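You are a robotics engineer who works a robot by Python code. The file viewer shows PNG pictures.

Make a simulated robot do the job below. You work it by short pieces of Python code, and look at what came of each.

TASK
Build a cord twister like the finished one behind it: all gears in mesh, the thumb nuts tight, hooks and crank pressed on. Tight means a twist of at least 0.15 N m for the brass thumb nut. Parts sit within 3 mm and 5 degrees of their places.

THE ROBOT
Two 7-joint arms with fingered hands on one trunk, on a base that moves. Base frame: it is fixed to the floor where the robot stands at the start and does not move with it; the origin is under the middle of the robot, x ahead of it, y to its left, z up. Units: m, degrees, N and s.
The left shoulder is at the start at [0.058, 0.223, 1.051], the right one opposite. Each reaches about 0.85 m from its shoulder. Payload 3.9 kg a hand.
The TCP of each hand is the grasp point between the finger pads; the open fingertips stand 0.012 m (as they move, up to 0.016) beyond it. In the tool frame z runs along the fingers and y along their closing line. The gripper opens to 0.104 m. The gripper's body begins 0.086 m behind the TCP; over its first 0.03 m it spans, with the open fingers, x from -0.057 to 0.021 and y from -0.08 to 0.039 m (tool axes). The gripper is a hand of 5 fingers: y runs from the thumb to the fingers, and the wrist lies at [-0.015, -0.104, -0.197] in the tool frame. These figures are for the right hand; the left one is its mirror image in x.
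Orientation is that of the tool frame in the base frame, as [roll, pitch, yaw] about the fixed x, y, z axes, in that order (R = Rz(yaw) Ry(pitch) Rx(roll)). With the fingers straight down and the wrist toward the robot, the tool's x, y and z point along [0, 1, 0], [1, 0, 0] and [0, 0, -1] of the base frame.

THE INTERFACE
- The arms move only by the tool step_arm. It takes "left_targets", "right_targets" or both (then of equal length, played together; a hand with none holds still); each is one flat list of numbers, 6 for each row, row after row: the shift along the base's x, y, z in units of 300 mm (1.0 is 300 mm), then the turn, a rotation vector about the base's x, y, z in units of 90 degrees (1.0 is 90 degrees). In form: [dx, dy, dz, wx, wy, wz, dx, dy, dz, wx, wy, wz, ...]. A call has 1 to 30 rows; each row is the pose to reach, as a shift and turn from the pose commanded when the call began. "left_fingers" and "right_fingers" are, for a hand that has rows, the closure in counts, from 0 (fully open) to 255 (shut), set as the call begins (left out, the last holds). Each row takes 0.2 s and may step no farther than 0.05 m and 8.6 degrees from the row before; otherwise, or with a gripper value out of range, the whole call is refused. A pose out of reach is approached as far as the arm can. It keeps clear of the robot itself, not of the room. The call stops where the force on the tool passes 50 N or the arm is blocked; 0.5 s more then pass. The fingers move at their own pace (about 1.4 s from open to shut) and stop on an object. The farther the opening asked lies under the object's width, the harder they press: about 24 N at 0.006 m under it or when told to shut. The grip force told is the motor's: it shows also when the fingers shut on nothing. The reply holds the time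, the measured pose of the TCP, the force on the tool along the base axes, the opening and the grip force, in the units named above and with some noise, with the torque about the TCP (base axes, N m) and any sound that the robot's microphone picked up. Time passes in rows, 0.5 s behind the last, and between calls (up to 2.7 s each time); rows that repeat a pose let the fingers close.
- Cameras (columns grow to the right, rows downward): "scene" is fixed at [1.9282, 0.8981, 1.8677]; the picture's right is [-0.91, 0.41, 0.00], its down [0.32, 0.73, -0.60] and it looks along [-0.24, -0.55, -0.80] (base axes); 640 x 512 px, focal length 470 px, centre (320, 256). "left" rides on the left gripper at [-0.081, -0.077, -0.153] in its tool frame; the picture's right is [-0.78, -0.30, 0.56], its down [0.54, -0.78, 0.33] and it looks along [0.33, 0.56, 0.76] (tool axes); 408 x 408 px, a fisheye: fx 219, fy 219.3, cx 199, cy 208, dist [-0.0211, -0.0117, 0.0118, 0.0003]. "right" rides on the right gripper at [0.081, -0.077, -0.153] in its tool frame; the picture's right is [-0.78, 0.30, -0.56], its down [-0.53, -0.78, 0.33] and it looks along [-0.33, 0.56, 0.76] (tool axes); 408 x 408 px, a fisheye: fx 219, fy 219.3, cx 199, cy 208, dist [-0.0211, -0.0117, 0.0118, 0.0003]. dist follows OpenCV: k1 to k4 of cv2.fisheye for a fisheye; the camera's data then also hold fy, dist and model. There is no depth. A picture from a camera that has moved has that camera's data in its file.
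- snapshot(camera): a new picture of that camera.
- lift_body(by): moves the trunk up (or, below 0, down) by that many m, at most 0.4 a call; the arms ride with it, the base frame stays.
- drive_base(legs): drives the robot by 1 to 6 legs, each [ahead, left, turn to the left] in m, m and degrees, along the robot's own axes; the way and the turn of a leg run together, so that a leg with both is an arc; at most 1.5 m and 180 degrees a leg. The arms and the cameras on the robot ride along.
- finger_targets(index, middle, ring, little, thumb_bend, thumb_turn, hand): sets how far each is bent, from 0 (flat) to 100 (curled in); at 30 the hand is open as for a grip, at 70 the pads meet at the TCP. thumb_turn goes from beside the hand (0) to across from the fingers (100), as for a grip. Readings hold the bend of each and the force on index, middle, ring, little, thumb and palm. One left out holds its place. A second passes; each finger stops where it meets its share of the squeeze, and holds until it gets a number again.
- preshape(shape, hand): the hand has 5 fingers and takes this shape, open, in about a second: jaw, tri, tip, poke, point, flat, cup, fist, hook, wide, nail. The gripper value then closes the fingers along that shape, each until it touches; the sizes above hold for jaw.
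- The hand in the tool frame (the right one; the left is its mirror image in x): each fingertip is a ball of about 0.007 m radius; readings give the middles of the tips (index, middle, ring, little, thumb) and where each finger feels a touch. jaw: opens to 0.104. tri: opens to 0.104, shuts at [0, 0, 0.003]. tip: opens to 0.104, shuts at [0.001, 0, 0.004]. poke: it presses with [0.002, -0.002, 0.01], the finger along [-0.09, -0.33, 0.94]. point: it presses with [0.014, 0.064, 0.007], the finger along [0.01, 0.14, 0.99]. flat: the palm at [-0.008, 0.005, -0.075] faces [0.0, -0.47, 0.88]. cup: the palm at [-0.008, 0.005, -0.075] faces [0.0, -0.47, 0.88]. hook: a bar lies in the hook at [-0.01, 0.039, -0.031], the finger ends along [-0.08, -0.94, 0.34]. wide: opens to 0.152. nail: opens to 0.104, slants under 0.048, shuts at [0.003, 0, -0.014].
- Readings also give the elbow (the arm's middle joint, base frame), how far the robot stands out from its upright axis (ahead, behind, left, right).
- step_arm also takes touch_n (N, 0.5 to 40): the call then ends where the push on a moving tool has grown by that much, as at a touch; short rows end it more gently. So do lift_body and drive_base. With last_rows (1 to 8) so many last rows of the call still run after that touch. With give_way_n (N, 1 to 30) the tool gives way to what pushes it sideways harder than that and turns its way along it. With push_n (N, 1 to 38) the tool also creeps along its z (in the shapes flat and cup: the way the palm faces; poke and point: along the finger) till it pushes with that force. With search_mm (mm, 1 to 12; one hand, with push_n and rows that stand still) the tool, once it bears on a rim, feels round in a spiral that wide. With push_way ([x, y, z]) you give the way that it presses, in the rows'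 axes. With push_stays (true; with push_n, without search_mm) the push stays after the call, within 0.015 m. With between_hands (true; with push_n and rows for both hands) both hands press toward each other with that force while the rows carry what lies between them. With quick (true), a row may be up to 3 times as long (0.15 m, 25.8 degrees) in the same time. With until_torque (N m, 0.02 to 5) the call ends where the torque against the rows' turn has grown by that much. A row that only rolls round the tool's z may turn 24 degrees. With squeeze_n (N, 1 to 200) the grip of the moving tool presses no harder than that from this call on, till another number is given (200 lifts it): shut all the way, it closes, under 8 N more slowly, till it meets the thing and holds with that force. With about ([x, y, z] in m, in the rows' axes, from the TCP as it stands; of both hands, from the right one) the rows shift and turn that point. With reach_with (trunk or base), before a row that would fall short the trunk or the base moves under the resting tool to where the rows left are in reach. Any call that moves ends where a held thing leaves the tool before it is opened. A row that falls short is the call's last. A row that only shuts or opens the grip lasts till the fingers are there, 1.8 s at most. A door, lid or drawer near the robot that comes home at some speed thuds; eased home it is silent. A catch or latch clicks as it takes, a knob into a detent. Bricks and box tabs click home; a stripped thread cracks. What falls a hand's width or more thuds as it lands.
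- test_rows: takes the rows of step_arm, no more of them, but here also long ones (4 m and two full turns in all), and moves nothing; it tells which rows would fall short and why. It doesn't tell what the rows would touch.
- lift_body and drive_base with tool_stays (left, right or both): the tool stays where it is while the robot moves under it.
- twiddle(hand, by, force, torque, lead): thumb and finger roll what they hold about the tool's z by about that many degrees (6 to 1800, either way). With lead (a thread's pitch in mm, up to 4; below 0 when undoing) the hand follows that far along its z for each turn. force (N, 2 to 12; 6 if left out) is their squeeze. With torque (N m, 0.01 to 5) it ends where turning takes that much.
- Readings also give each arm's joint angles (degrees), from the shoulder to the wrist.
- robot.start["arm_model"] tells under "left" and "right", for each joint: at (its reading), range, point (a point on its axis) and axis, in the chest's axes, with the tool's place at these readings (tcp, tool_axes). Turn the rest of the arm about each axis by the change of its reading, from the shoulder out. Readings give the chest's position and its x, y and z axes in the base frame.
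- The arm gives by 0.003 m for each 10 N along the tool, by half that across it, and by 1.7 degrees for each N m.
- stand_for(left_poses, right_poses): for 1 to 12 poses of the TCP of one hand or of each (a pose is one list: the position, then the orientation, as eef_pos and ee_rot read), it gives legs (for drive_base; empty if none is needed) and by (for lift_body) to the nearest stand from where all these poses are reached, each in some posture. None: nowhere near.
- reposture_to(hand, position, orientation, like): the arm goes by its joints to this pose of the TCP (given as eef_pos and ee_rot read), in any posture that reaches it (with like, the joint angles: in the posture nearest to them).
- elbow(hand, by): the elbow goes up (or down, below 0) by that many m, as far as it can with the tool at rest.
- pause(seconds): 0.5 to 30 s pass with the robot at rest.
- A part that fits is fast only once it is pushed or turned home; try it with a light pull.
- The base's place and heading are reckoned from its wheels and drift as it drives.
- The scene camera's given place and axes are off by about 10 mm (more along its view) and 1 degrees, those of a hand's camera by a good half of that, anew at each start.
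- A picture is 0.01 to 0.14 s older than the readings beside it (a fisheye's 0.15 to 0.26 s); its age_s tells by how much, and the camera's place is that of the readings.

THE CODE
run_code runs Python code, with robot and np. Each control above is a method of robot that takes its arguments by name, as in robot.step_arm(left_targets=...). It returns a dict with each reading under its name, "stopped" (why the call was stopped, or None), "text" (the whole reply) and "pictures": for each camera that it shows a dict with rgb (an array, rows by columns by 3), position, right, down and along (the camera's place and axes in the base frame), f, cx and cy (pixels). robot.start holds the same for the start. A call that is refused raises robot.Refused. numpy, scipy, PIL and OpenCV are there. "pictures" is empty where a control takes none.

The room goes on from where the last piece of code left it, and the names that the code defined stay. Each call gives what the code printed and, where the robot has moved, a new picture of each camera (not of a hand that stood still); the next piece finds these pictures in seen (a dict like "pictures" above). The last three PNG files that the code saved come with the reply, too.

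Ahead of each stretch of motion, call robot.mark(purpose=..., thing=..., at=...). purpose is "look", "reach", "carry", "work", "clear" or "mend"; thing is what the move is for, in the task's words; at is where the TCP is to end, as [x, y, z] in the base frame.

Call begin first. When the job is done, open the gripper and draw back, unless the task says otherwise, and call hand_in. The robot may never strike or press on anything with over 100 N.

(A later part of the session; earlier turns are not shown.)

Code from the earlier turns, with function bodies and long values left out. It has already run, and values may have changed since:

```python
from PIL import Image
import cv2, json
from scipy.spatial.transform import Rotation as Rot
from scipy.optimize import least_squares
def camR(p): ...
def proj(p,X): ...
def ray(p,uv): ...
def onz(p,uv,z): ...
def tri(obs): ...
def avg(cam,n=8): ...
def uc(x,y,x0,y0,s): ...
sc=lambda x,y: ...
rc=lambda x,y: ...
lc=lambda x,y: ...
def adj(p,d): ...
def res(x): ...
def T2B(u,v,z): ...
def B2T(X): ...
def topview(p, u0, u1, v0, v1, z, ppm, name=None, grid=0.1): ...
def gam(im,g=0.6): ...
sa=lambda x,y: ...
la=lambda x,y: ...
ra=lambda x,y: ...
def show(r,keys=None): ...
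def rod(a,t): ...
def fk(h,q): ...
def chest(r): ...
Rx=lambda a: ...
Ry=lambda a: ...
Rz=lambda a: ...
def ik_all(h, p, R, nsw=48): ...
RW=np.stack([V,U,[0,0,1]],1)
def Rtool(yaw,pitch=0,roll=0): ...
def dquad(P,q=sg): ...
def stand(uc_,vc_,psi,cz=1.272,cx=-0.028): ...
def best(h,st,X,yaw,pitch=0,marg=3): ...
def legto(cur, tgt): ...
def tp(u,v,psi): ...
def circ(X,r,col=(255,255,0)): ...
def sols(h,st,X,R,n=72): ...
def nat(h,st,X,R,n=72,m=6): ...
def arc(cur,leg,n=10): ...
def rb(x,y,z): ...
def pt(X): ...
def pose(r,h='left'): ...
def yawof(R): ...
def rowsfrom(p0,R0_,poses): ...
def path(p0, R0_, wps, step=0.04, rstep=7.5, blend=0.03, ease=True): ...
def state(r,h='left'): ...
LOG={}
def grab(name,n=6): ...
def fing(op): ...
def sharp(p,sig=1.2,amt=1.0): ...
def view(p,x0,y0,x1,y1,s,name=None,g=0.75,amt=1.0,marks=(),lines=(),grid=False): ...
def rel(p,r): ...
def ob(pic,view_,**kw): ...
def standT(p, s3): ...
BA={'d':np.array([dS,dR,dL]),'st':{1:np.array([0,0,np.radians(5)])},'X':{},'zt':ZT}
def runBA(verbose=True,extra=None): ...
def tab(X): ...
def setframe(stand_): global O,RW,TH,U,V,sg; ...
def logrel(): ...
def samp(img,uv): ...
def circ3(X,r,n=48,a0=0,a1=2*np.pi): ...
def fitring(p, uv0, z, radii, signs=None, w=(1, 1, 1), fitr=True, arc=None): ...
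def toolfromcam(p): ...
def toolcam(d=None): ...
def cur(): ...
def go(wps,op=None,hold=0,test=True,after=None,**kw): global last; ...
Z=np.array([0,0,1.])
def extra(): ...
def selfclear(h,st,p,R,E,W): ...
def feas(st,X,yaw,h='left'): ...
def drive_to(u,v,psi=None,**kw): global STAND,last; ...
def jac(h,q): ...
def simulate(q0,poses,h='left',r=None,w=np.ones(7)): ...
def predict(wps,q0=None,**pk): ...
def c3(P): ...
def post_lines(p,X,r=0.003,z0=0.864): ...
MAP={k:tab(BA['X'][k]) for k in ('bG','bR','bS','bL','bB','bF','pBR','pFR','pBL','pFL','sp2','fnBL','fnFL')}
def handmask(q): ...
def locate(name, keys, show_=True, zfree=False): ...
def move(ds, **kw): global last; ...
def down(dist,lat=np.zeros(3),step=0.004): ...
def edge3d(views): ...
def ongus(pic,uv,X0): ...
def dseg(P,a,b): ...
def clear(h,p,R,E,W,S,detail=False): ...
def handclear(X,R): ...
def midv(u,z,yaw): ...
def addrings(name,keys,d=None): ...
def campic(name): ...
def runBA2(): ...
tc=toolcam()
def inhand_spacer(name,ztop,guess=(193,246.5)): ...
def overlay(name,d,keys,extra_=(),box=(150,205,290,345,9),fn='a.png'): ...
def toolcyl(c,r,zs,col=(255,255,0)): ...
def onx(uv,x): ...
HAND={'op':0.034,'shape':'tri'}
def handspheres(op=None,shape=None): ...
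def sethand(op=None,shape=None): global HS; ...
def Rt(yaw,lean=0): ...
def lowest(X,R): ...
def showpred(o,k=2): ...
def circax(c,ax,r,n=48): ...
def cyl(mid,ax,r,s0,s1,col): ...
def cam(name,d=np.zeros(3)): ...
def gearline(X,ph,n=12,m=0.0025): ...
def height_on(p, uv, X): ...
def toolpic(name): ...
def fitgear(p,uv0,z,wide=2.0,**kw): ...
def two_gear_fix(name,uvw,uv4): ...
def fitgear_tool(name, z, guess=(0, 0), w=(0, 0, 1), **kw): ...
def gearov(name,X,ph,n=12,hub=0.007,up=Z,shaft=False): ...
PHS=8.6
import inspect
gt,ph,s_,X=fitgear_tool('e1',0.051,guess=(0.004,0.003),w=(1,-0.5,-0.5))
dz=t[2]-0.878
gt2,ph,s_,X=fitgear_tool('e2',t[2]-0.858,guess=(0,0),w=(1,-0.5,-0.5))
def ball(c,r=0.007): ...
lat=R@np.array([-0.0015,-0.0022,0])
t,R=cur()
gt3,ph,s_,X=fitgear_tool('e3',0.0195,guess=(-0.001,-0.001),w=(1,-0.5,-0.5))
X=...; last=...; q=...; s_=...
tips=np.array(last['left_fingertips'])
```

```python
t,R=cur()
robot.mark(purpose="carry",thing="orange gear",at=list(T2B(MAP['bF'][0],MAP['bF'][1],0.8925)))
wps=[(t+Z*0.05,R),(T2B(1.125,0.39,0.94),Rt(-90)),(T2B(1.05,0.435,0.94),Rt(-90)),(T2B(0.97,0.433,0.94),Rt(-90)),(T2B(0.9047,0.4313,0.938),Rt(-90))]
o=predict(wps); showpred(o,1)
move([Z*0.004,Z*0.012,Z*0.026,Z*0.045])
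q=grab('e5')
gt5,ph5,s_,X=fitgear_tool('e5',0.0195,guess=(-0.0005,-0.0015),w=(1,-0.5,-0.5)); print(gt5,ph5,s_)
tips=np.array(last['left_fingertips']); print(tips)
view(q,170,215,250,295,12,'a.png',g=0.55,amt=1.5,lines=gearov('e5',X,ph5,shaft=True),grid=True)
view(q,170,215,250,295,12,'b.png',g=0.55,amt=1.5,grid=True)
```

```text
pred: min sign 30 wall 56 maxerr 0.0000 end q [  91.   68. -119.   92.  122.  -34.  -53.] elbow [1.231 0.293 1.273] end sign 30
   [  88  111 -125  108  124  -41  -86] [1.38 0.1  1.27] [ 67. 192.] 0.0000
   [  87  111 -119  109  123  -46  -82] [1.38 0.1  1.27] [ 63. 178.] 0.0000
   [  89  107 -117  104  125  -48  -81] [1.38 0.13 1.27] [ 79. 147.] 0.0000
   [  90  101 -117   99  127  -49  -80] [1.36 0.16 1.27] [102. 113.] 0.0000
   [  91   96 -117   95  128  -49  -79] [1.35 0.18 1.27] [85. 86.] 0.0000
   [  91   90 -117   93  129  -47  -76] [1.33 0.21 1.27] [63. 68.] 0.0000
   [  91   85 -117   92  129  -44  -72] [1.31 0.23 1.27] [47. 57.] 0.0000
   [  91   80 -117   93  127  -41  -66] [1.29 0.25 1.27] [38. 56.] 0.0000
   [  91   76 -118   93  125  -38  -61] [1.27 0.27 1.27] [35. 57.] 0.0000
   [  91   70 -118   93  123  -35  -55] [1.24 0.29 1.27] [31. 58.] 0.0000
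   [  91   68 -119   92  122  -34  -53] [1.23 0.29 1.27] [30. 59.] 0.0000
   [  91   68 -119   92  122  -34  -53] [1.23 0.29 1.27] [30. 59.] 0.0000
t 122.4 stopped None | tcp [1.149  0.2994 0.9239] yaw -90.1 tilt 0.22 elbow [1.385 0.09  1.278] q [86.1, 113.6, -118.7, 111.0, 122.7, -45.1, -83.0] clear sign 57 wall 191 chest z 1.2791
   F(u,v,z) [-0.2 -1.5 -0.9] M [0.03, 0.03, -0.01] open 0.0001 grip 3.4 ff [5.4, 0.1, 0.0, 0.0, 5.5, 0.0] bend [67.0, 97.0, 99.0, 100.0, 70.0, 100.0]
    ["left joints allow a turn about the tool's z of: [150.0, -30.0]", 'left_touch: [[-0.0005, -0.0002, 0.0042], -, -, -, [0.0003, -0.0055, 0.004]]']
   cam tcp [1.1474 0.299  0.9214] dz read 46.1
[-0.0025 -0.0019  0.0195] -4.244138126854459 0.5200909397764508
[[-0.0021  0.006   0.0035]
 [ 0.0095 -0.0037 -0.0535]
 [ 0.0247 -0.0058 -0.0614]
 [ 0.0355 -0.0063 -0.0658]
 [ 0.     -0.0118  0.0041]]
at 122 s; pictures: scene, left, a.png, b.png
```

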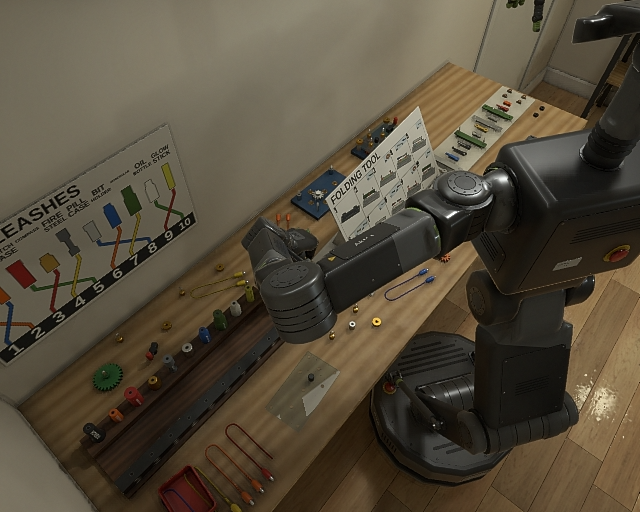

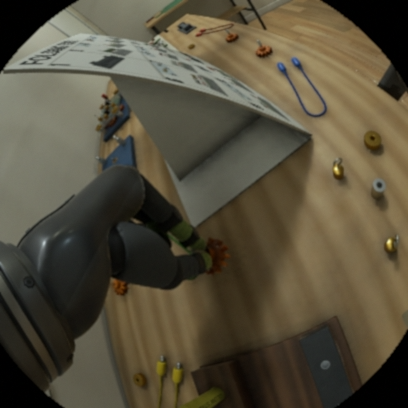

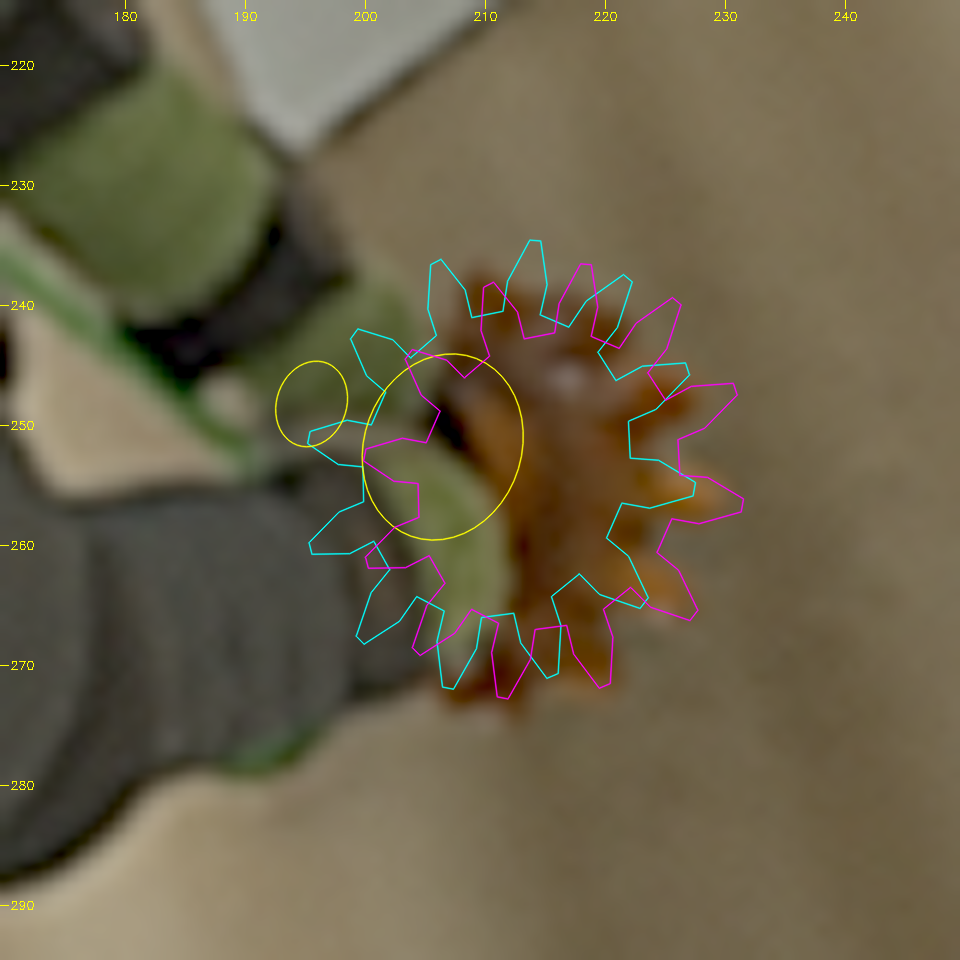

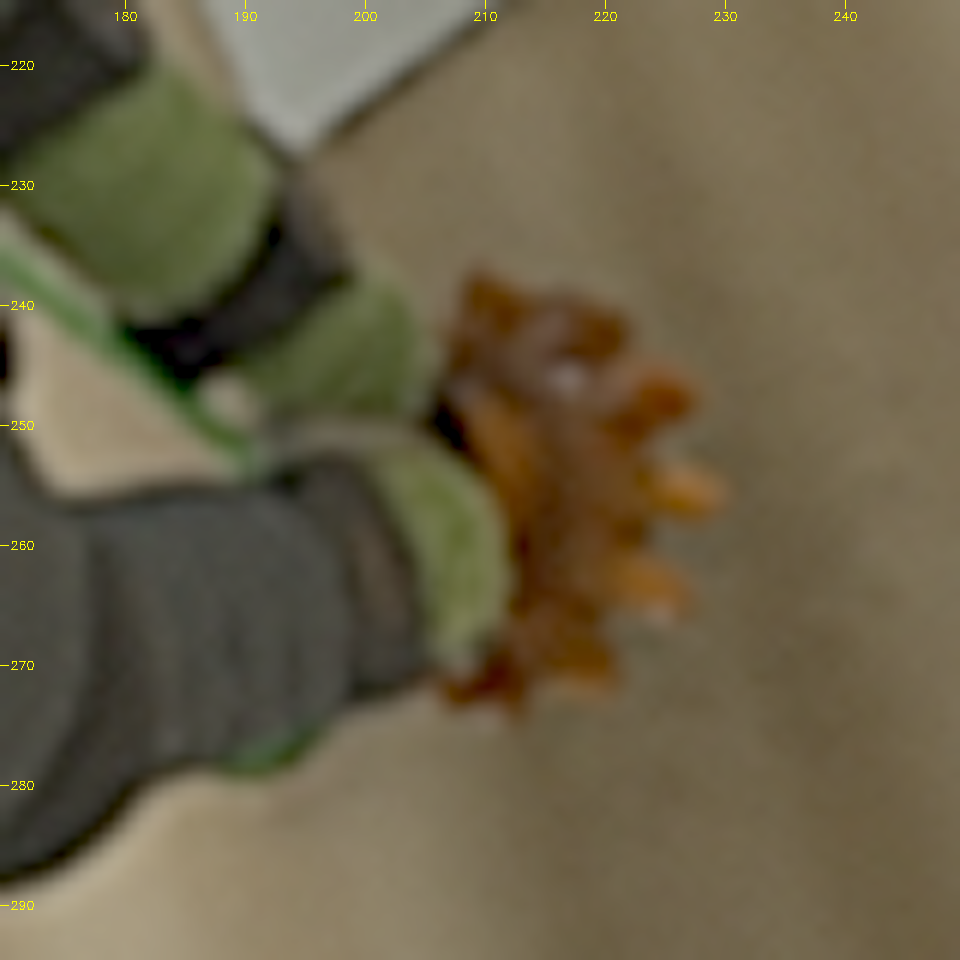

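```python
R=Rt(-90)
tgt=T2B(0.9047,0.4313,0.934)-R@np.array([-0.0005,-0.002,0])
wps=[(T2B(1.125,0.39,0.938),R),(T2B(1.05,0.433,0.938),R),(T2B(0.97,0.432,0.938),R),(tgt,R)]
o=predict(wps)
go(wps)
q=grab('e6')
view(q,150,205,290,345,7,'a.png',g=0.7,amt=1.2,grid=True)
```

```text
pred: min sign 32 wall 58 maxerr 0.0000 end q [  91.   67. -119.   92.  122.  -34.  -53.] elbow [1.228 0.294 1.272] end sign 32
t 125.5 stopped None | tcp [0.9024 0.4338 0.9353] yaw -90.2 tilt 0.10 elbow [1.232 0.294 1.273] q [90.7, 68.2, -117.8, 92.3, 122.1, -34.3, -53.6] clear sign 33 wall 56 chest z 1.2793
   F(u,v,z) [-0.7  0.3 -0.8] M [-0.03, -0.01, -0.01] open 0.0001 grip 3.3 ff [5.3, 0.1, 0.0, 0.0, 5.4, 0.0] bend [67.0, 97.0, 99.0, 100.0, 70.0, 100.0]
    ["left joints allow a turn about the tool's z of: [140.0, -10.0]", 'left_touch: [[0.0, 0.0005, 0.0039], -, -, -, [-0.0006, -0.0063, 0.0042]]']
   cam tcp [0.9048 0.4334 0.9351] yaw -90.2 z axis [-0.0014 -0.0006 -1.    ]
at 126 s; pictures: scene, left, a.png
```

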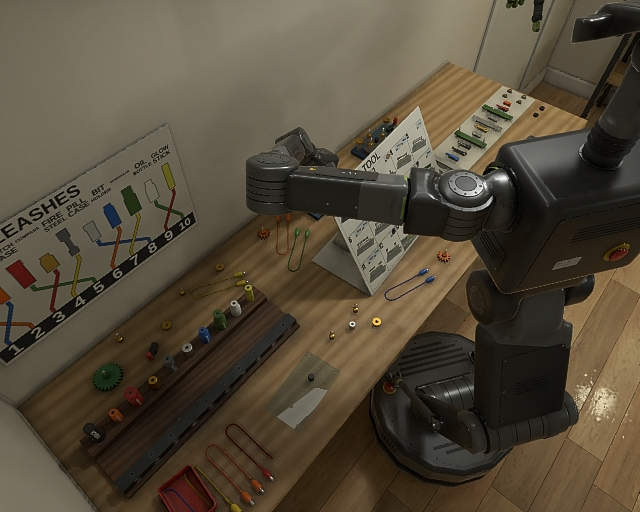

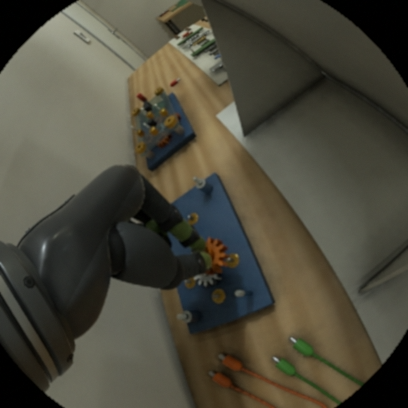

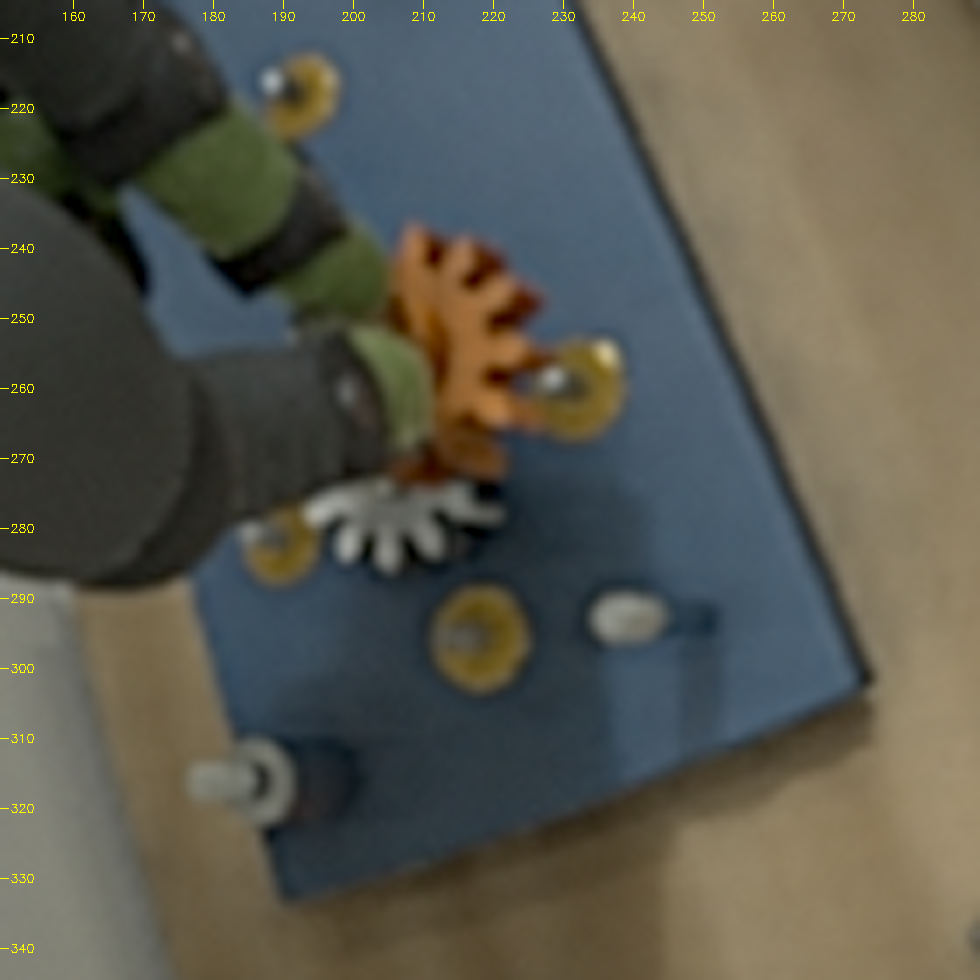

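```python
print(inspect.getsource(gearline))
def gear_outline(n,m=0.0025):
    P=gearline(np.zeros(3),0,n); return P
def sil(p,X,Rg,n,box,ss=6,th=0.008,hub=True,parts=False):
    # silhouette of a gear (face centre X, axes Rg: z up) in the picture box
    x0,y0,x1,y1=box; G=gear_outline(n)
    im=np.zeros(((y1-y0)*ss,(x1-x0)*ss),np.uint8); T=lambda uv:np.round(((uv-[x0,y0]+.5)*ss-.5)*16).astype(np.int32)
    for h in np.linspace(0,th,9):
        cv2.fillPoly(im,[T(proj(p,X+(G-Z*h)@Rg.T))],255,cv2.LINE_AA,4)
    face=np.zeros_like(im); cv2.fillPoly(face,[T(proj(p,X+G@Rg.T))],255,cv2.LINE_AA,4)
    rs=lambda a:cv2.resize(a.astype(np.float32)/255,(x1-x0,y1-y0),interpolation=cv2.INTER_AREA)
    return (rs(im),rs(face)) if parts else rs(im)
q=LOG['e6']; pa=adj(q,BA['d'][2]); t,R=toolfromcam(q)
box=(200,230,236,280)
img=q['rgb'].astype(float)[box[1]:box[3],box[0]:box[2]]
org=(img[...,0]-img[...,2])/(img.sum(2)+30)
Image.fromarray(np.uint8(np.clip(cv2.resize(org,None,fx=16,fy=16,interpolation=cv2.INTER_CUBIC)*500+100,0,255))).save('a.png')
print(np.round(org[22,:],2))
d=locate('e6',['bG','bL','spBL','spFR'])
d=locate('e6',['bG','bL','bF','spBL','spFR'],zfree=True)
```

```text
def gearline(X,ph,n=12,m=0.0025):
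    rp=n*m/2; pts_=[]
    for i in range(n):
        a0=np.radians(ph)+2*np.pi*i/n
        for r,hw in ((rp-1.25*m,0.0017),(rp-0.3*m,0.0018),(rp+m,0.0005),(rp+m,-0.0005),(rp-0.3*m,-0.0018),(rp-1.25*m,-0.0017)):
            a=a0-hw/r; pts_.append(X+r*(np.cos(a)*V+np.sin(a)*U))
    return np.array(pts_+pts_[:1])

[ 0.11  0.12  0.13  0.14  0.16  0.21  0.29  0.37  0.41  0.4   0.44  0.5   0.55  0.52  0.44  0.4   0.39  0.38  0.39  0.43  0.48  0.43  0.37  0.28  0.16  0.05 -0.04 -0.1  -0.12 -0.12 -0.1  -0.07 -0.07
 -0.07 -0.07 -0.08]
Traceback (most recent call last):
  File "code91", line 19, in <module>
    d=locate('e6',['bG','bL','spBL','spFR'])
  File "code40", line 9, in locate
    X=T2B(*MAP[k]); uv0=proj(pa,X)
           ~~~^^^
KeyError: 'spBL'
at 126 s; pictures: a.png
```

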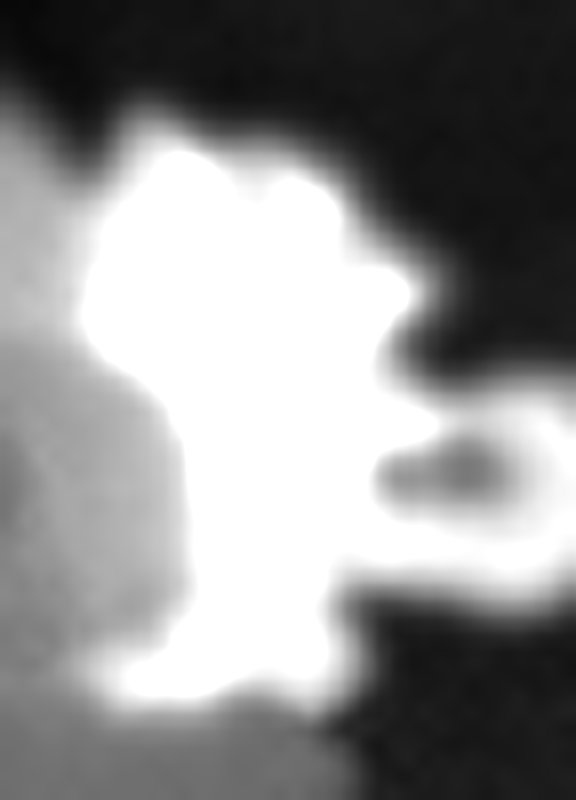

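```python
print({k:np.round(v,4).tolist() for k,v in MAP.items()})
from scipy.ndimage import gaussian_filter
def gpose(t,R,x,dist):
    # x: pinch point x,y (tool, mm), swing of the face centre x,y (mm), phase
    P=t+R@np.array([x[0]*1e-3,x[1]*1e-3,0.004]); dv=R@np.array([x[2]*1e-3,x[3]*1e-3,dist]); dv/=np.linalg.norm(dv)
    X=P+dv*dist; up=-dv; ax=np.cross(Z,up); s_=np.linalg.norm(ax); Rr=Rot.from_rotvec(ax/s_*np.arcsin(s_)).as_matrix() if s_>1e-9 else np.eye(3)
    return X,Rr@Rz(np.radians(x[4])),up
def fithand(name,box,maskf,x0,dist=0.0155,n=12,pin=(-0.5,-3.0),spin=0.7,sig=1.0,show=True):
    q=LOG[name]; pa=adj(q,BA['d'][2]); t,R=toolfromcam(q)
    img=q['rgb'].astype(float)[box[1]:box[3],box[0]:box[2]]
    yy,xx=np.mgrid[box[1]:box[3],box[0]:box[2]]; M=maskf(xx,yy)
    def model(x):
        X,Rg,up=gpose(t,R,x,dist); s_,f_=sil(pa,X,Rg,n,box,parts=True); s_=gaussian_filter(s_,sig); f_=gaussian_filter(f_,sig)
        gx=(xx-xx.mean())/20; gy=(yy-yy.mean())/20
        A=np.stack([f_,f_*gy,s_-f_,(s_-f_)*gy,1-s_,(1-s_)*gy],-1); c=np.linalg.lstsq(A[M],img[M],rcond=None)[0]
        return A@c
    def res(x): return np.r_[((model(x)-img)[M]).ravel()/25,(x[0]-pin[0])/spin*3,(x[1]-pin[1])/spin*3]
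    best=None
    for x_ in x0:
        s=least_squares(res,x_,diff_step=None,jac=lambda x:np.stack([(res(x+e)-res(x-e))/(2*e.sum()) for e in np.diag([.15,.15,.15,.15,.6])],1),max_nfev=15)
        if best is None or s.cost<best.cost: best=s
    x=best.x; X,Rg,up=gpose(t,R,x,dist)
    if show:
        mm=model(x); mm[~M]*=0.4
        Image.fromarray(np.uint8(np.clip(cv2.resize(np.hstack([img,mm]),None,fx=13,fy=13,interpolation=cv2.INTER_CUBIC)*1.6,0,255))).save('b.png')
    print('fit',np.round(x,2),'cost %.1f'%best.cost,'face (tool)',np.round(R.T@(X-t)*1e3,1),'bottom (tool)',np.round(R.T@(X-up*0.008-t)*1e3,1),'tilt %.1f'%np.degrees(np.arccos(up[2])))
    return x,X,Rg,up
box=(200,230,236,280)
mf=lambda x,y:(np.hypot(x-198,y-244)>9.5)&(np.hypot(x-202.5,y-261)>11)&(np.hypot(x-232,y-260)>8)&(y<273)&(x>205)&(np.hypot(x-206,y-252)>7)
for dist in (0.014,0.0155,0.017):
    x,X,Rg,up=fithand('e6',box,mf,[[-0.5,-3,0,1,p_] for p_ in (-10,0,10)],dist=dist)
x,X,Rg,up=fithand('e6',box,mf,[[-0.5,-3,0,1,p_] for p_ in (-10,0,10)],dist=0.0155)
G=gear_outline(12)
view(q,170,215,250,295,12,'a.png',g=0.7,amt=1.2,lines=[proj(pa,X+G@Rg.T),(proj(pa,X+(G-Z*0.008)@Rg.T),(255,0,255))],grid=True)
```

```text
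{'bG': [0.8284, 0.4606, 0.8652], 'bR': [0.8739, 0.4612, 0.8652], 'bS': [0.9041, 0.4617, 0.8652], 'bL': [0.9346, 0.4622, 0.8652], 'bB': [0.9036, 0.4922, 0.8652], 'bF': [0.9047, 0.4313, 0.8652], 'pBR': [0.8016, 0.4967, 0.8959], 'pFR': [0.8028, 0.4244, 0.896], 'pBL': [0.9463, 0.4989, 0.8959], 'pFL': [0.9458, 0.4265, 0.896], 'sp2': [0.7429, 0.4148, 0.8682], 'fnBL': [0.659, 0.4992, 0.8988], 'fnFL': [0.6596, 0.427, 0.8988], 'gw': [1.1678, 0.3862, 0.858], 'g3': [1.1028, 0.4922, 0.858], 'g4': [1.1483, 0.2969, 0.858]}
fit [-0.57 -3.34  0.67 -0.08  7.2 ] cost 164.3 face (tool) [ 0.1 -3.4 18. ] bottom (tool) [ 0.5 -3.5 26. ] tilt 2.7
fit [-0.22 -3.12  0.89  0.4   6.61] cost 162.9 face (tool) [ 0.7 -2.7 19.5] bottom (tool) [ 1.1 -2.5 27.5] tilt 3.5
fit [-0.1  -3.13  1.3   0.88  6.86] cost 166.9 face (tool) [ 1.2 -2.2 20.9] bottom (tool) [ 1.8 -1.8 28.9] tilt 5.2
fit [-0.22 -3.12  0.89  0.4   6.61] cost 162.9 face (tool) [ 0.7 -2.7 19.5] bottom (tool) [ 1.1 -2.5 27.5] tilt 3.5
at 126 s; pictures: b.png, a.png
```

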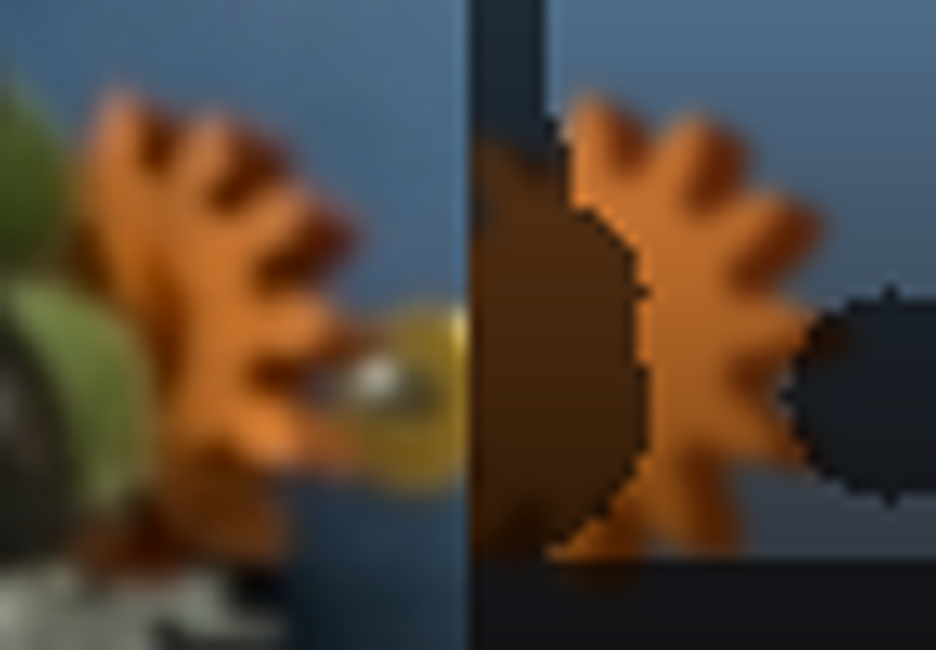

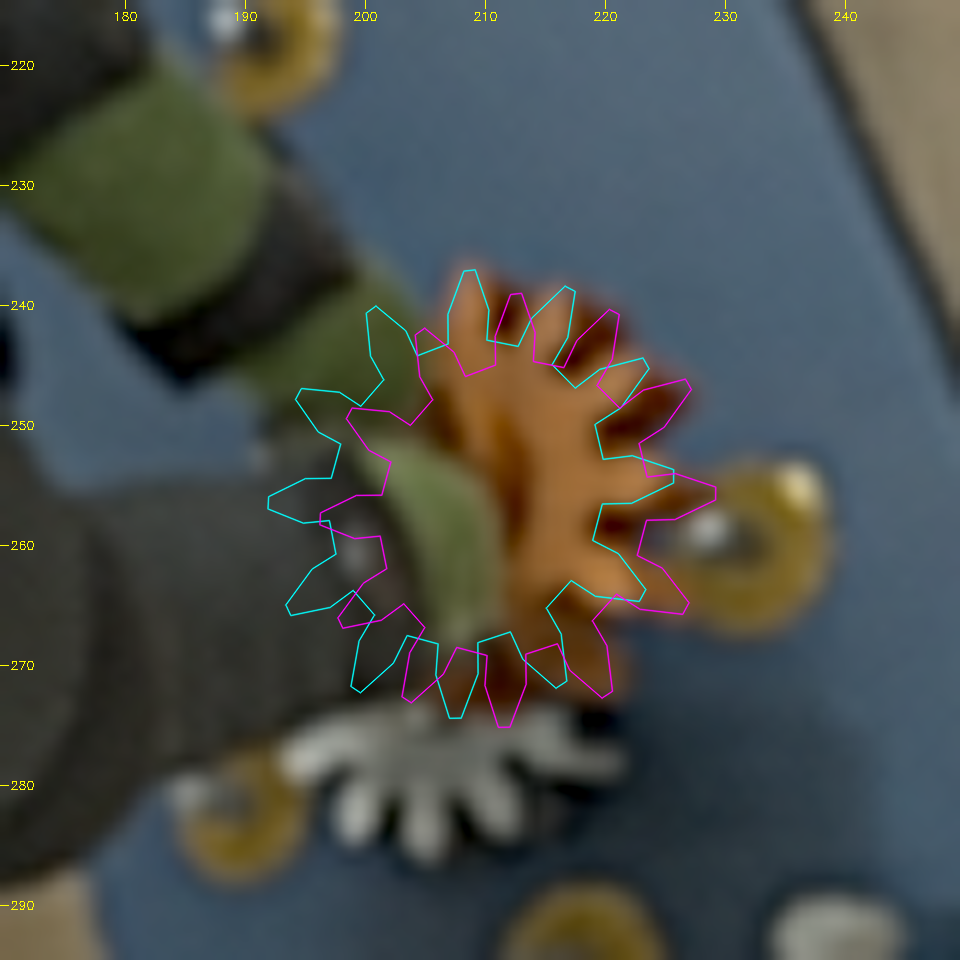

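```python
for k in ('BL','BR','FR'): MAP['sp'+k]=[MAP['p'+k][0],MAP['p'+k][1],0.882]
d=locate('e6',['bG','bL','bB','bF'])
d2=locate('e6',['bG','bL','bB','bF','fnFL'],zfree=True)
q=LOG['e6']; pa=adj(q,BA['d'][2]); t,R=toolfromcam(q)
print('pin in tool',np.round(R.T@(T2B(*MAP['bF'])+d-t)*1e3,1),np.round(R.T@(T2B(*MAP['bF'])+d2-t)*1e3,1))
XS=T2B(*MAP['bS'][:2],0.874)+d
view(q,180,255,235,310,16,'a.png',g=0.7,amt=1.2,lines=[proj(pa,gearline(XS,PHS)),(proj(pa,gearline(XS-Z*0.008,PHS)),(255,0,255))]+[proj(pa,circ3(T2B(*MAP[k])+d,0.008)) for k in ('bL','bB','bF')],grid=True)
```

```text
map shift (u,v,z) mm [0.8  1.03 1.06] {'bG': ([-0.04, 0.37], np.float64(8.1)), 'bL': ([0.19, -0.0], np.float64(8.4)), 'bB': ([0.06, -1.25], np.float64(7.2)), 'bF': ([-0.15, 0.04], np.float64(8.2))}
map shift (u,v,z) mm [1.23 0.44 2.3 ] {'bG': ([-0.15, 0.12], np.float64(8.1)), 'bL': ([0.21, 0.15], np.float64(8.4)), 'bB': ([-0.07, -1.19], np.float64(7.2)), 'bF': ([-0.04, -0.01], np.float64(8.2)), 'fnFL': ([0.13, -0.01], np.float64(11.4))}
pin in tool [-1.  -0.8 68.9] [-1.6 -1.2 67.7]
at 126 s; pictures: a.png
```

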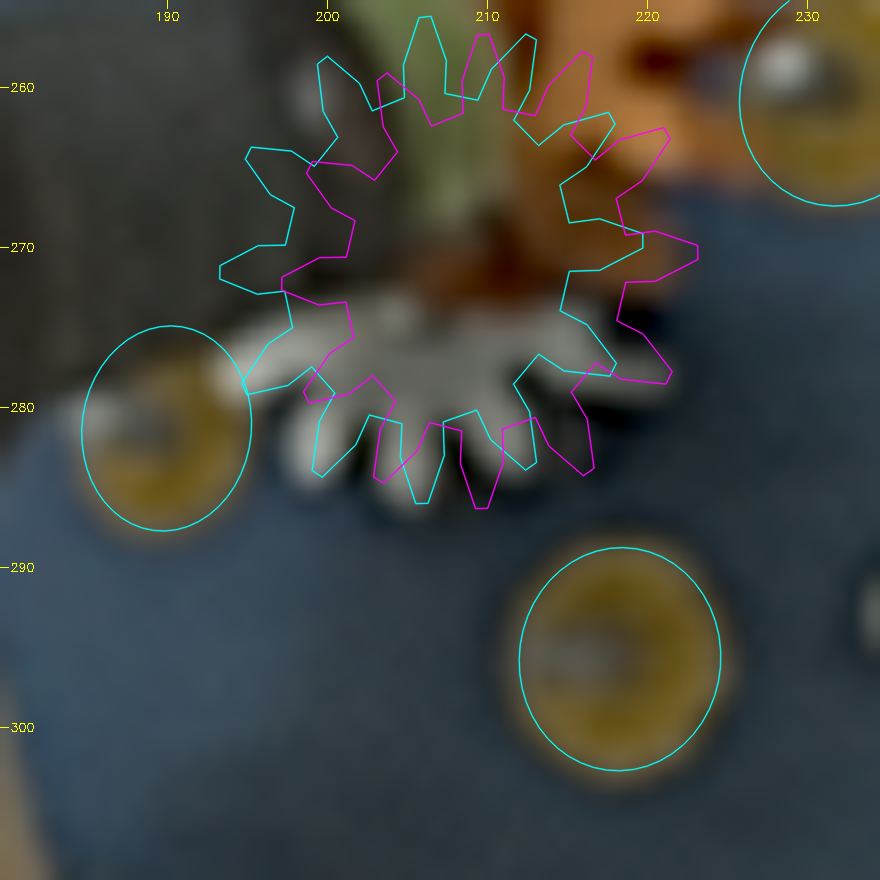

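```python
t,R=cur()
lat=R@np.array([-0.0021,0.0019,0]); lat[2]=0
w=np.array([0,0,-2.4])
move([np.r_[lat*0.6-Z*0.007,w*0.5],np.r_[lat-Z*0.018,w],np.r_[lat-Z*0.025,w]],touch_n=3)
q=grab('e7'); pa=adj(q,BA['d'][2]); t,R=toolfromcam(q)
view(q,150,205,290,345,7,'c.png',g=0.7,amt=1.2,grid=True)
d=locate('e7',['bG','bL'])
d2=locate('e7',['bG','bL','fnFL','spBL'],zfree=True)
print('pin in tool',np.round(R.T@(T2B(*MAP['bF'])+d-t)*1e3,1),np.round(R.T@(T2B(*MAP['bF'])+d2-t)*1e3,1))
mf=lambda x,y:(np.hypot(x-198,y-244)>9.5)&(np.hypot(x-202.5,y-261)>11)&(y<273)&(x>205)&(np.hypot(x-206,y-252)>7)
x,X,Rg,up=fithand('e7',box,mf,[[-0.5,-3,0,1,p_] for p_ in (0,8)],dist=0.015)
```

```text
t 127.0 stopped None | tcp [0.9021 0.4316 0.9113] yaw -92.5 tilt 0.22 elbow [1.218 0.299 1.261] q [87.2, 65.9, -117.9, 89.3, 126.9, -33.0, -60.8] clear sign 46 wall 54 chest z 1.2795
   F(u,v,z) [0.2 0.2 0.3] M [0.01, 0.0, -0.03] open 0.0001 grip 3.0 ff [5.3, 0.0, 0.0, 0.1, 5.3, 0.0] bend [67.0, 97.0, 99.0, 100.0, 70.0, 100.0]
    ["left joints allow a turn about the tool's z of: [140.0, -10.0]", 'left_touch: [[-0.0002, 0.0002, 0.0043], -, -, -, [0.0, -0.0052, 0.0039]]']
   cam tcp [0.9016 0.4301 0.9098] dz read -24.0
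map shift (u,v,z) mm [-0.45 -0.49  0.6 ] {'bG': ([-3.29, 2.83], np.float64(2.6)), 'bL': ([0.54, -0.29], np.float64(8.3))}
map shift (u,v,z) mm [-0.82  0.26  0.04] {'bG': ([-3.54, 3.07], np.float64(2.6)), 'bL': ([0.13, -0.33], np.float64(8.3)), 'fnFL': ([0.04, -0.11], np.float64(11.3)), 'spBL': ([0.03, 0.05], np.float64(6.7))}
pin in tool [ 0.8 -2.7 44. ] [ 1.6 -2.3 44.6]
fit [-0.34 -3.15  0.7   0.12  4.87] cost 277.2 face (tool) [ 0.4 -3.  19. ] bottom (tool) [ 0.7 -3.  27. ] tilt 2.5
at 127 s; pictures: scene, left, c.png, b.png
```

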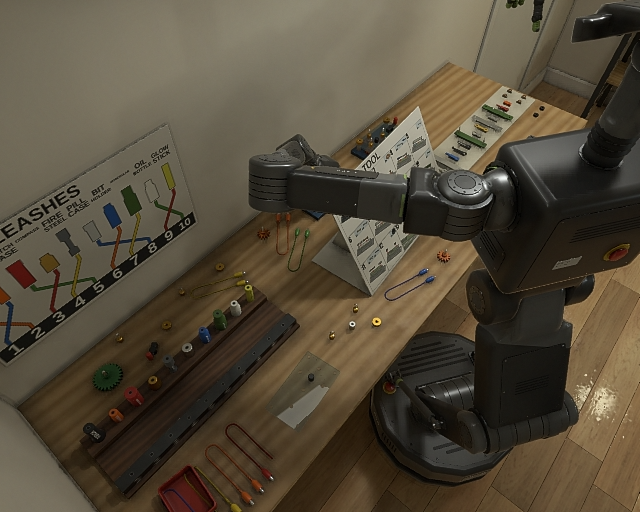

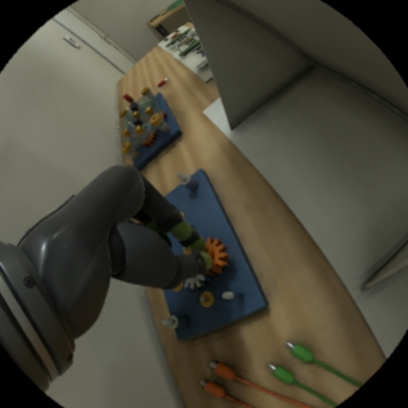

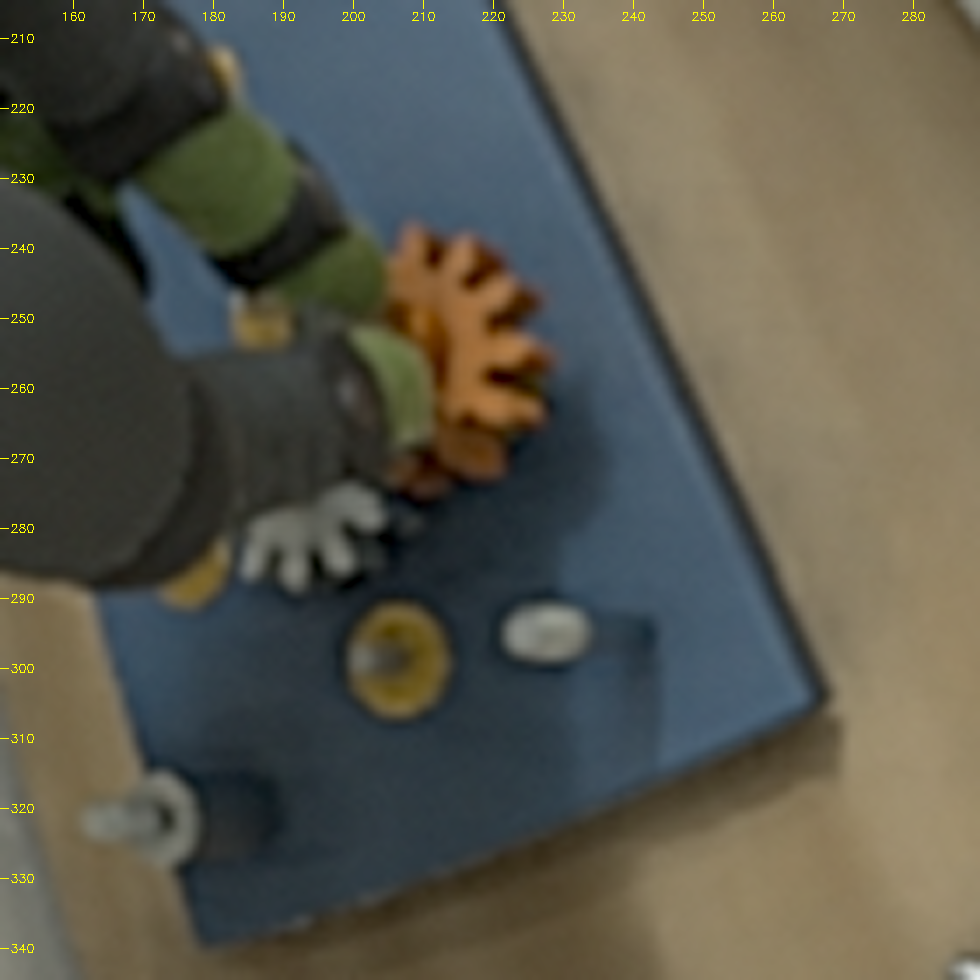

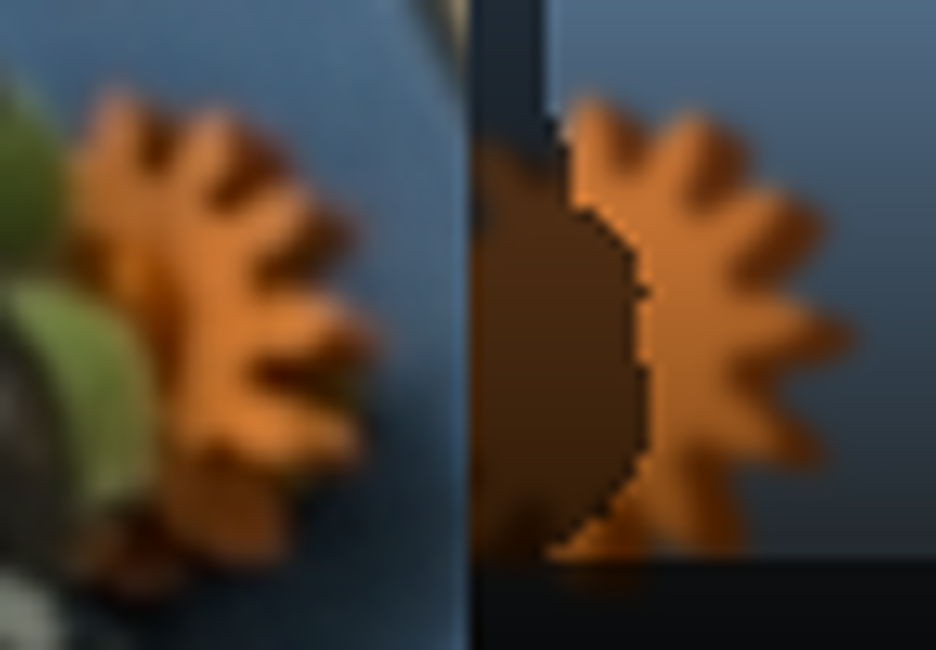

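```python
t,R=cur()
lat=R@np.array([0.0003,0.0003,0]); lat[2]=0
move(down(0.020,lat,0.003),touch_n=2.5)
q=grab('e8'); pa=adj(q,BA['d'][2]); t,R=toolfromcam(q)
view(q,150,205,290,345,7,'c.png',g=0.7,amt=1.2,grid=True)
d2=locate('e8',['bL','fnFL','spBL'],zfree=True)
print('pin in tool',np.round(R.T@(T2B(*MAP['bF'])+d2-t)*1e3,1))
x,X,Rg,up=fithand('e8',box,mf,[[-0.5,-3,0,1,p_] for p_ in (0,8)],dist=0.015)
```

```text
t 129.0 stopped stopped in row 7 (left hand): the force on the tool changed by as much as was asked; the commanded pose now lies on the row's line, as far along as the tool got | tcp [0.8993 0.4332 0.8968] yaw -92.5 tilt 0.14 elbow [1.214 0.299 1.254] q [84.2, 64.9, -116.6, 87.7, 127.8, -32.1, -62.7] clear sign 54 wall 52 chest z 1.2795
   F(u,v,z) [ 0.2  0.5 -0.5] M [0.0, 0.0, 0.01] open 0.0001 grip 2.5 ff [5.2, 0.1, 0.1, 0.0, 5.3, 0.0] bend [67.0, 97.0, 99.0, 100.0, 70.0, 100.0]
    ["left joints allow a turn about the tool's z of: [140.0, -10.0]", "stopped in row 7 (left hand): the force on the tool changed by as much as was asked; the commanded pose now lies on the row's line, as far along as the tool got", 'left_touch: [[0.0002, 0.0004, 0.0051], -, -, -, [-0.0002, -0.0063, 0.0048]]']
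   cam tcp [0.9011 0.4323 0.8953] dz read -14.5
map shift (u,v,z) mm [-0.66  1.83  0.65] {'bL': ([-0.02, 0.04], np.float64(8.4)), 'fnFL': ([-0.19, -0.01], np.float64(11.3)), 'spBL': ([0.13, -0.05], np.float64(7.0))}
pin in tool [ 0.8 -2.9 29.4]
fit [-0.21 -3.17  0.65 -0.28  6.77] cost 342.7 face (tool) [ 0.4 -3.4 19. ] bottom (tool) [ 0.8 -3.6 27. ] tilt 2.5
at 129 s; pictures: scene, left, c.png, b.png
```

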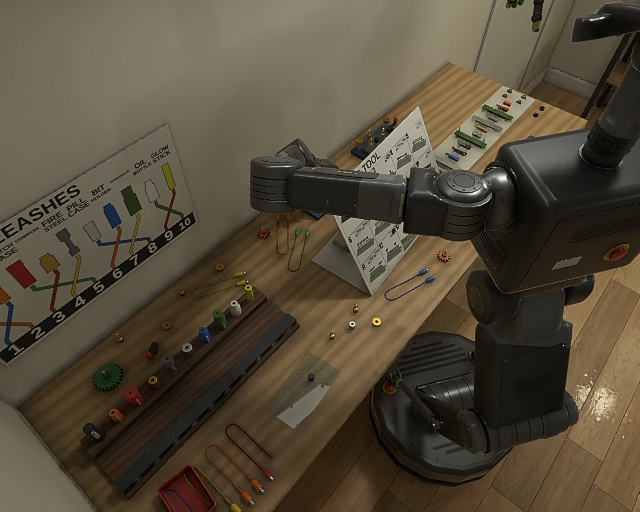

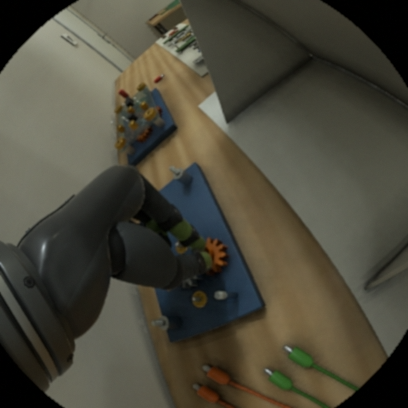

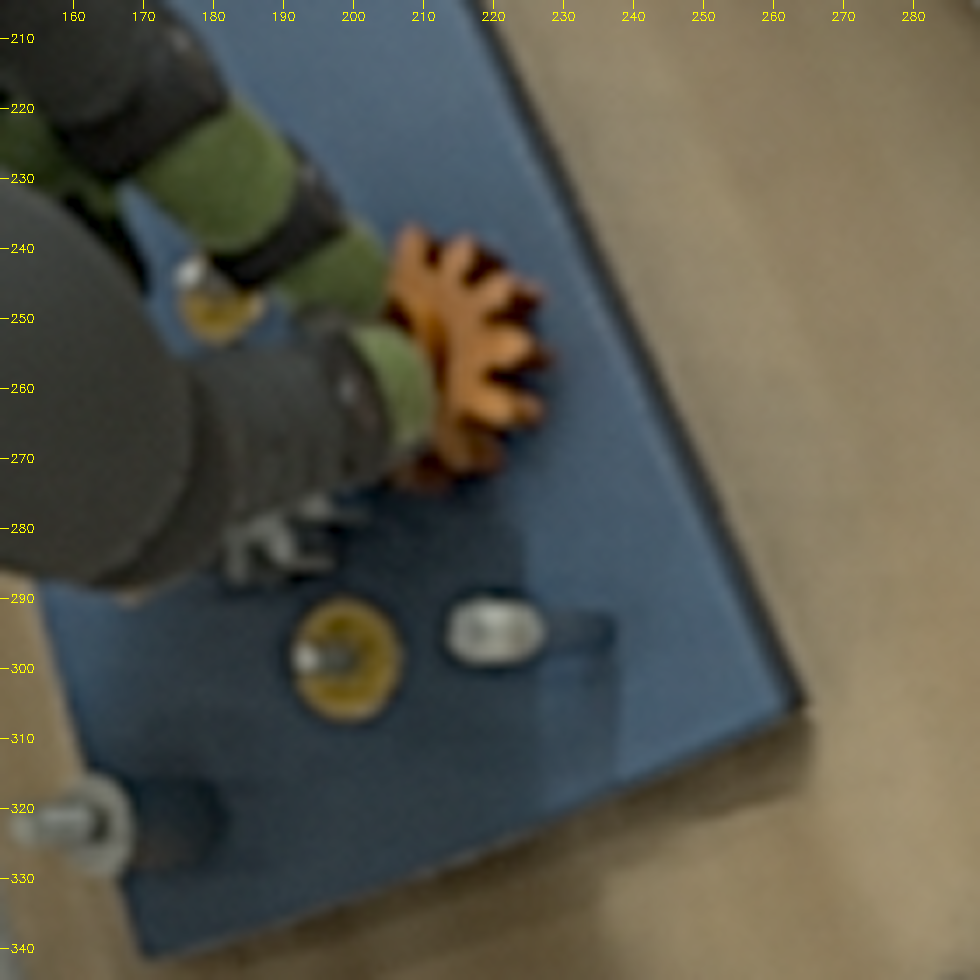

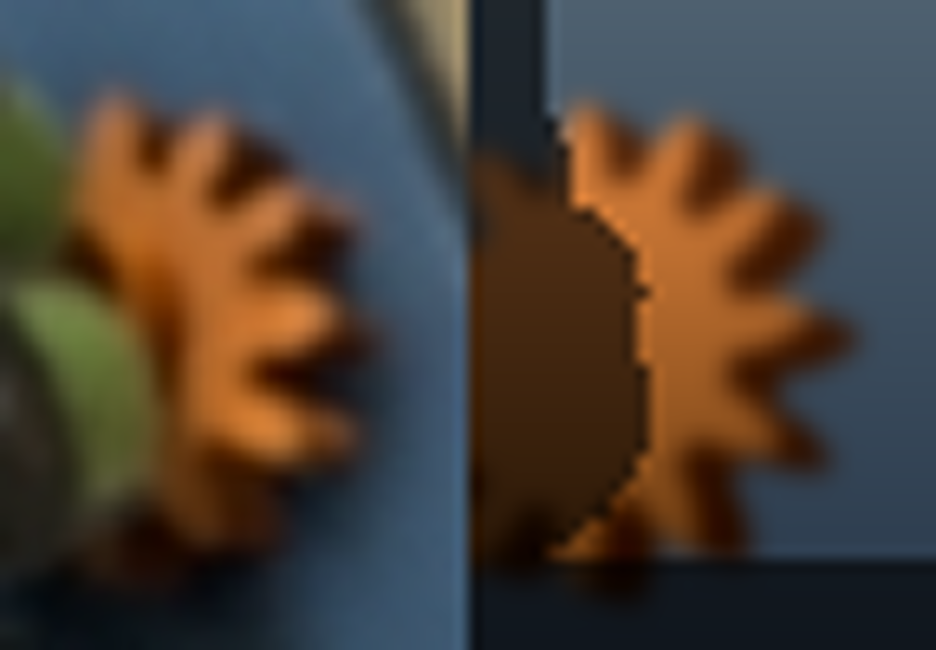

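```python
print(HAND)
sethand(0.02,'tip')
for yaw in range(-120,91,15):
    print(yaw,[np.round(np.array(handclear(T2B(*X),Rt(yaw)))*1e3).tolist() for X in ((0.9036,0.4922,0.894),(0.9036,0.4922,0.925),(1.1028,0.4922,0.878),(1.1028,0.4922,0.925),(1.0,0.48,0.93),(0.874,0.461,0.894),(0.935,0.462,0.894))])
```

```text
{'op': 0.022, 'shape': 'tip'}
-120 [[153.0, -52.0], [145.0, -52.0], [165.0, -52.0], [177.0, -52.0], [140.0, -40.0], [123.0, -21.0], [128.0, -22.0]]
-105 [[126.0, -29.0], [117.0, -29.0], [169.0, -29.0], [167.0, -29.0], [111.0, -16.0], [97.0, 3.0], [102.0, 2.0]]
-90 [[104.0, -2.0], [92.0, -2.0], [152.0, -2.0], [137.0, -2.0], [86.0, 10.0], [75.0, 29.0], [79.0, 28.0]]
-75 [[86.0, 3.0], [73.0, 3.0], [125.0, 3.0], [107.0, 3.0], [66.0, 15.0], [57.0, 34.0], [62.0, 33.0]]
-60 [[75.0, 4.0], [60.0, 4.0], [103.0, 4.0], [83.0, 4.0], [54.0, 16.0], [46.0, 35.0], [50.0, 34.0]]
-45 [[70.0, 8.0], [55.0, 8.0], [91.0, 8.0], [69.0, 8.0], [48.0, 20.0], [41.0, 39.0], [45.0, 38.0]]
-30 [[64.0, 15.0], [57.0, 15.0], [92.0, 15.0], [71.0, 15.0], [50.0, 27.0], [31.0, 46.0], [37.0, 45.0]]
-15 [[48.0, 21.0], [46.0, 21.0], [79.0, 21.0], [73.0, 21.0], [41.0, 33.0], [17.0, 52.0], [22.0, 51.0]]
0 [[39.0, 19.0], [36.0, 19.0], [62.0, 19.0], [55.0, 19.0], [32.0, 32.0], [8.0, 51.0], [13.0, 49.0]]
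15 [[37.0, 19.0], [34.0, 19.0], [56.0, 19.0], [48.0, 19.0], [29.0, 31.0], [6.0, 50.0], [11.0, 49.0]]
30 [[42.0, 20.0], [39.0, 20.0], [61.0, 20.0], [53.0, 20.0], [34.0, 33.0], [10.0, 52.0], [15.0, 51.0]]
45 [[53.0, 24.0], [50.0, 24.0], [71.0, 24.0], [65.0, 24.0], [46.0, 36.0], [21.0, 55.0], [26.0, 54.0]]
60 [[70.0, 8.0], [68.0, 8.0], [88.0, 8.0], [83.0, 8.0], [63.0, 20.0], [38.0, 39.0], [43.0, 38.0]]
75 [[92.0, -20.0], [90.0, -20.0], [110.0, -20.0], [105.0, -20.0], [86.0, -8.0], [60.0, 11.0], [65.0, 10.0]]
90 [[118.0, -44.0], [116.0, -44.0], [135.0, -44.0], [131.0, -44.0], [111.0, -32.0], [85.0, -13.0], [90.0, -14.0]]
at 129 s; pictures: none, as the robot has not moved
```

```python
t,R=cur()
wps=[(t+Z*0.03,R),(T2B(1.0,0.465,0.93),Rt(-68)),(T2B(1.1028,0.490,0.918),Rt(-41)),(T2B(1.1028,0.4922,0.878),Rt(-41)),(T2B(1.1028,0.4922,0.93),Rt(-41)),(T2B(0.9036,0.4922,0.935),Rt(-30)),(T2B(0.9036,0.4922,0.894),Rt(-30))]
o=predict(wps); showpred(o,2)
```

```text
pred: min sign 40 wall 10 maxerr 0.0001 end q [  86.   62. -120.   96.   41.  -35.   72.] elbow [1.201 0.308 1.258] end sign 50
   [  87   66 -117   89  127  -34  -61] [1.22 0.3  1.26] [46. 51.] 0.0000
   [  92   74 -121   93  120  -30  -48] [1.26 0.27 1.27] [41. 45.] 0.0000
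   [  96   82 -125   95  111  -27  -34] [1.3  0.24 1.27] [47. 27.] 0.0000
   [  97   89 -127   95   98  -24  -16] [1.32 0.22 1.27] [59. 16.] 0.0000
   [  94   89 -129   92   94  -18   -7] [1.32 0.22 1.27] [80. 10.] 0.0000
   [  98   90 -126   97   82  -25    7] [1.32 0.21 1.27] [65. 10.] 0.0000
   [  96   80 -125  101   58  -29   42] [1.28 0.25 1.28] [59. 12.] 0.0000
   [  92   68 -121  100   48  -37   63] [1.23 0.29 1.27] [56. 15.] 0.0000
   [  86   62 -120   96   41  -35   72] [1.2  0.31 1.26] [50. 15.] 0.0000
   [  86   62 -120   96   41  -35   72] [1.2  0.31 1.26] [50. 15.] 0.0000
at 129 s; pictures: none, as the robot has not moved
```

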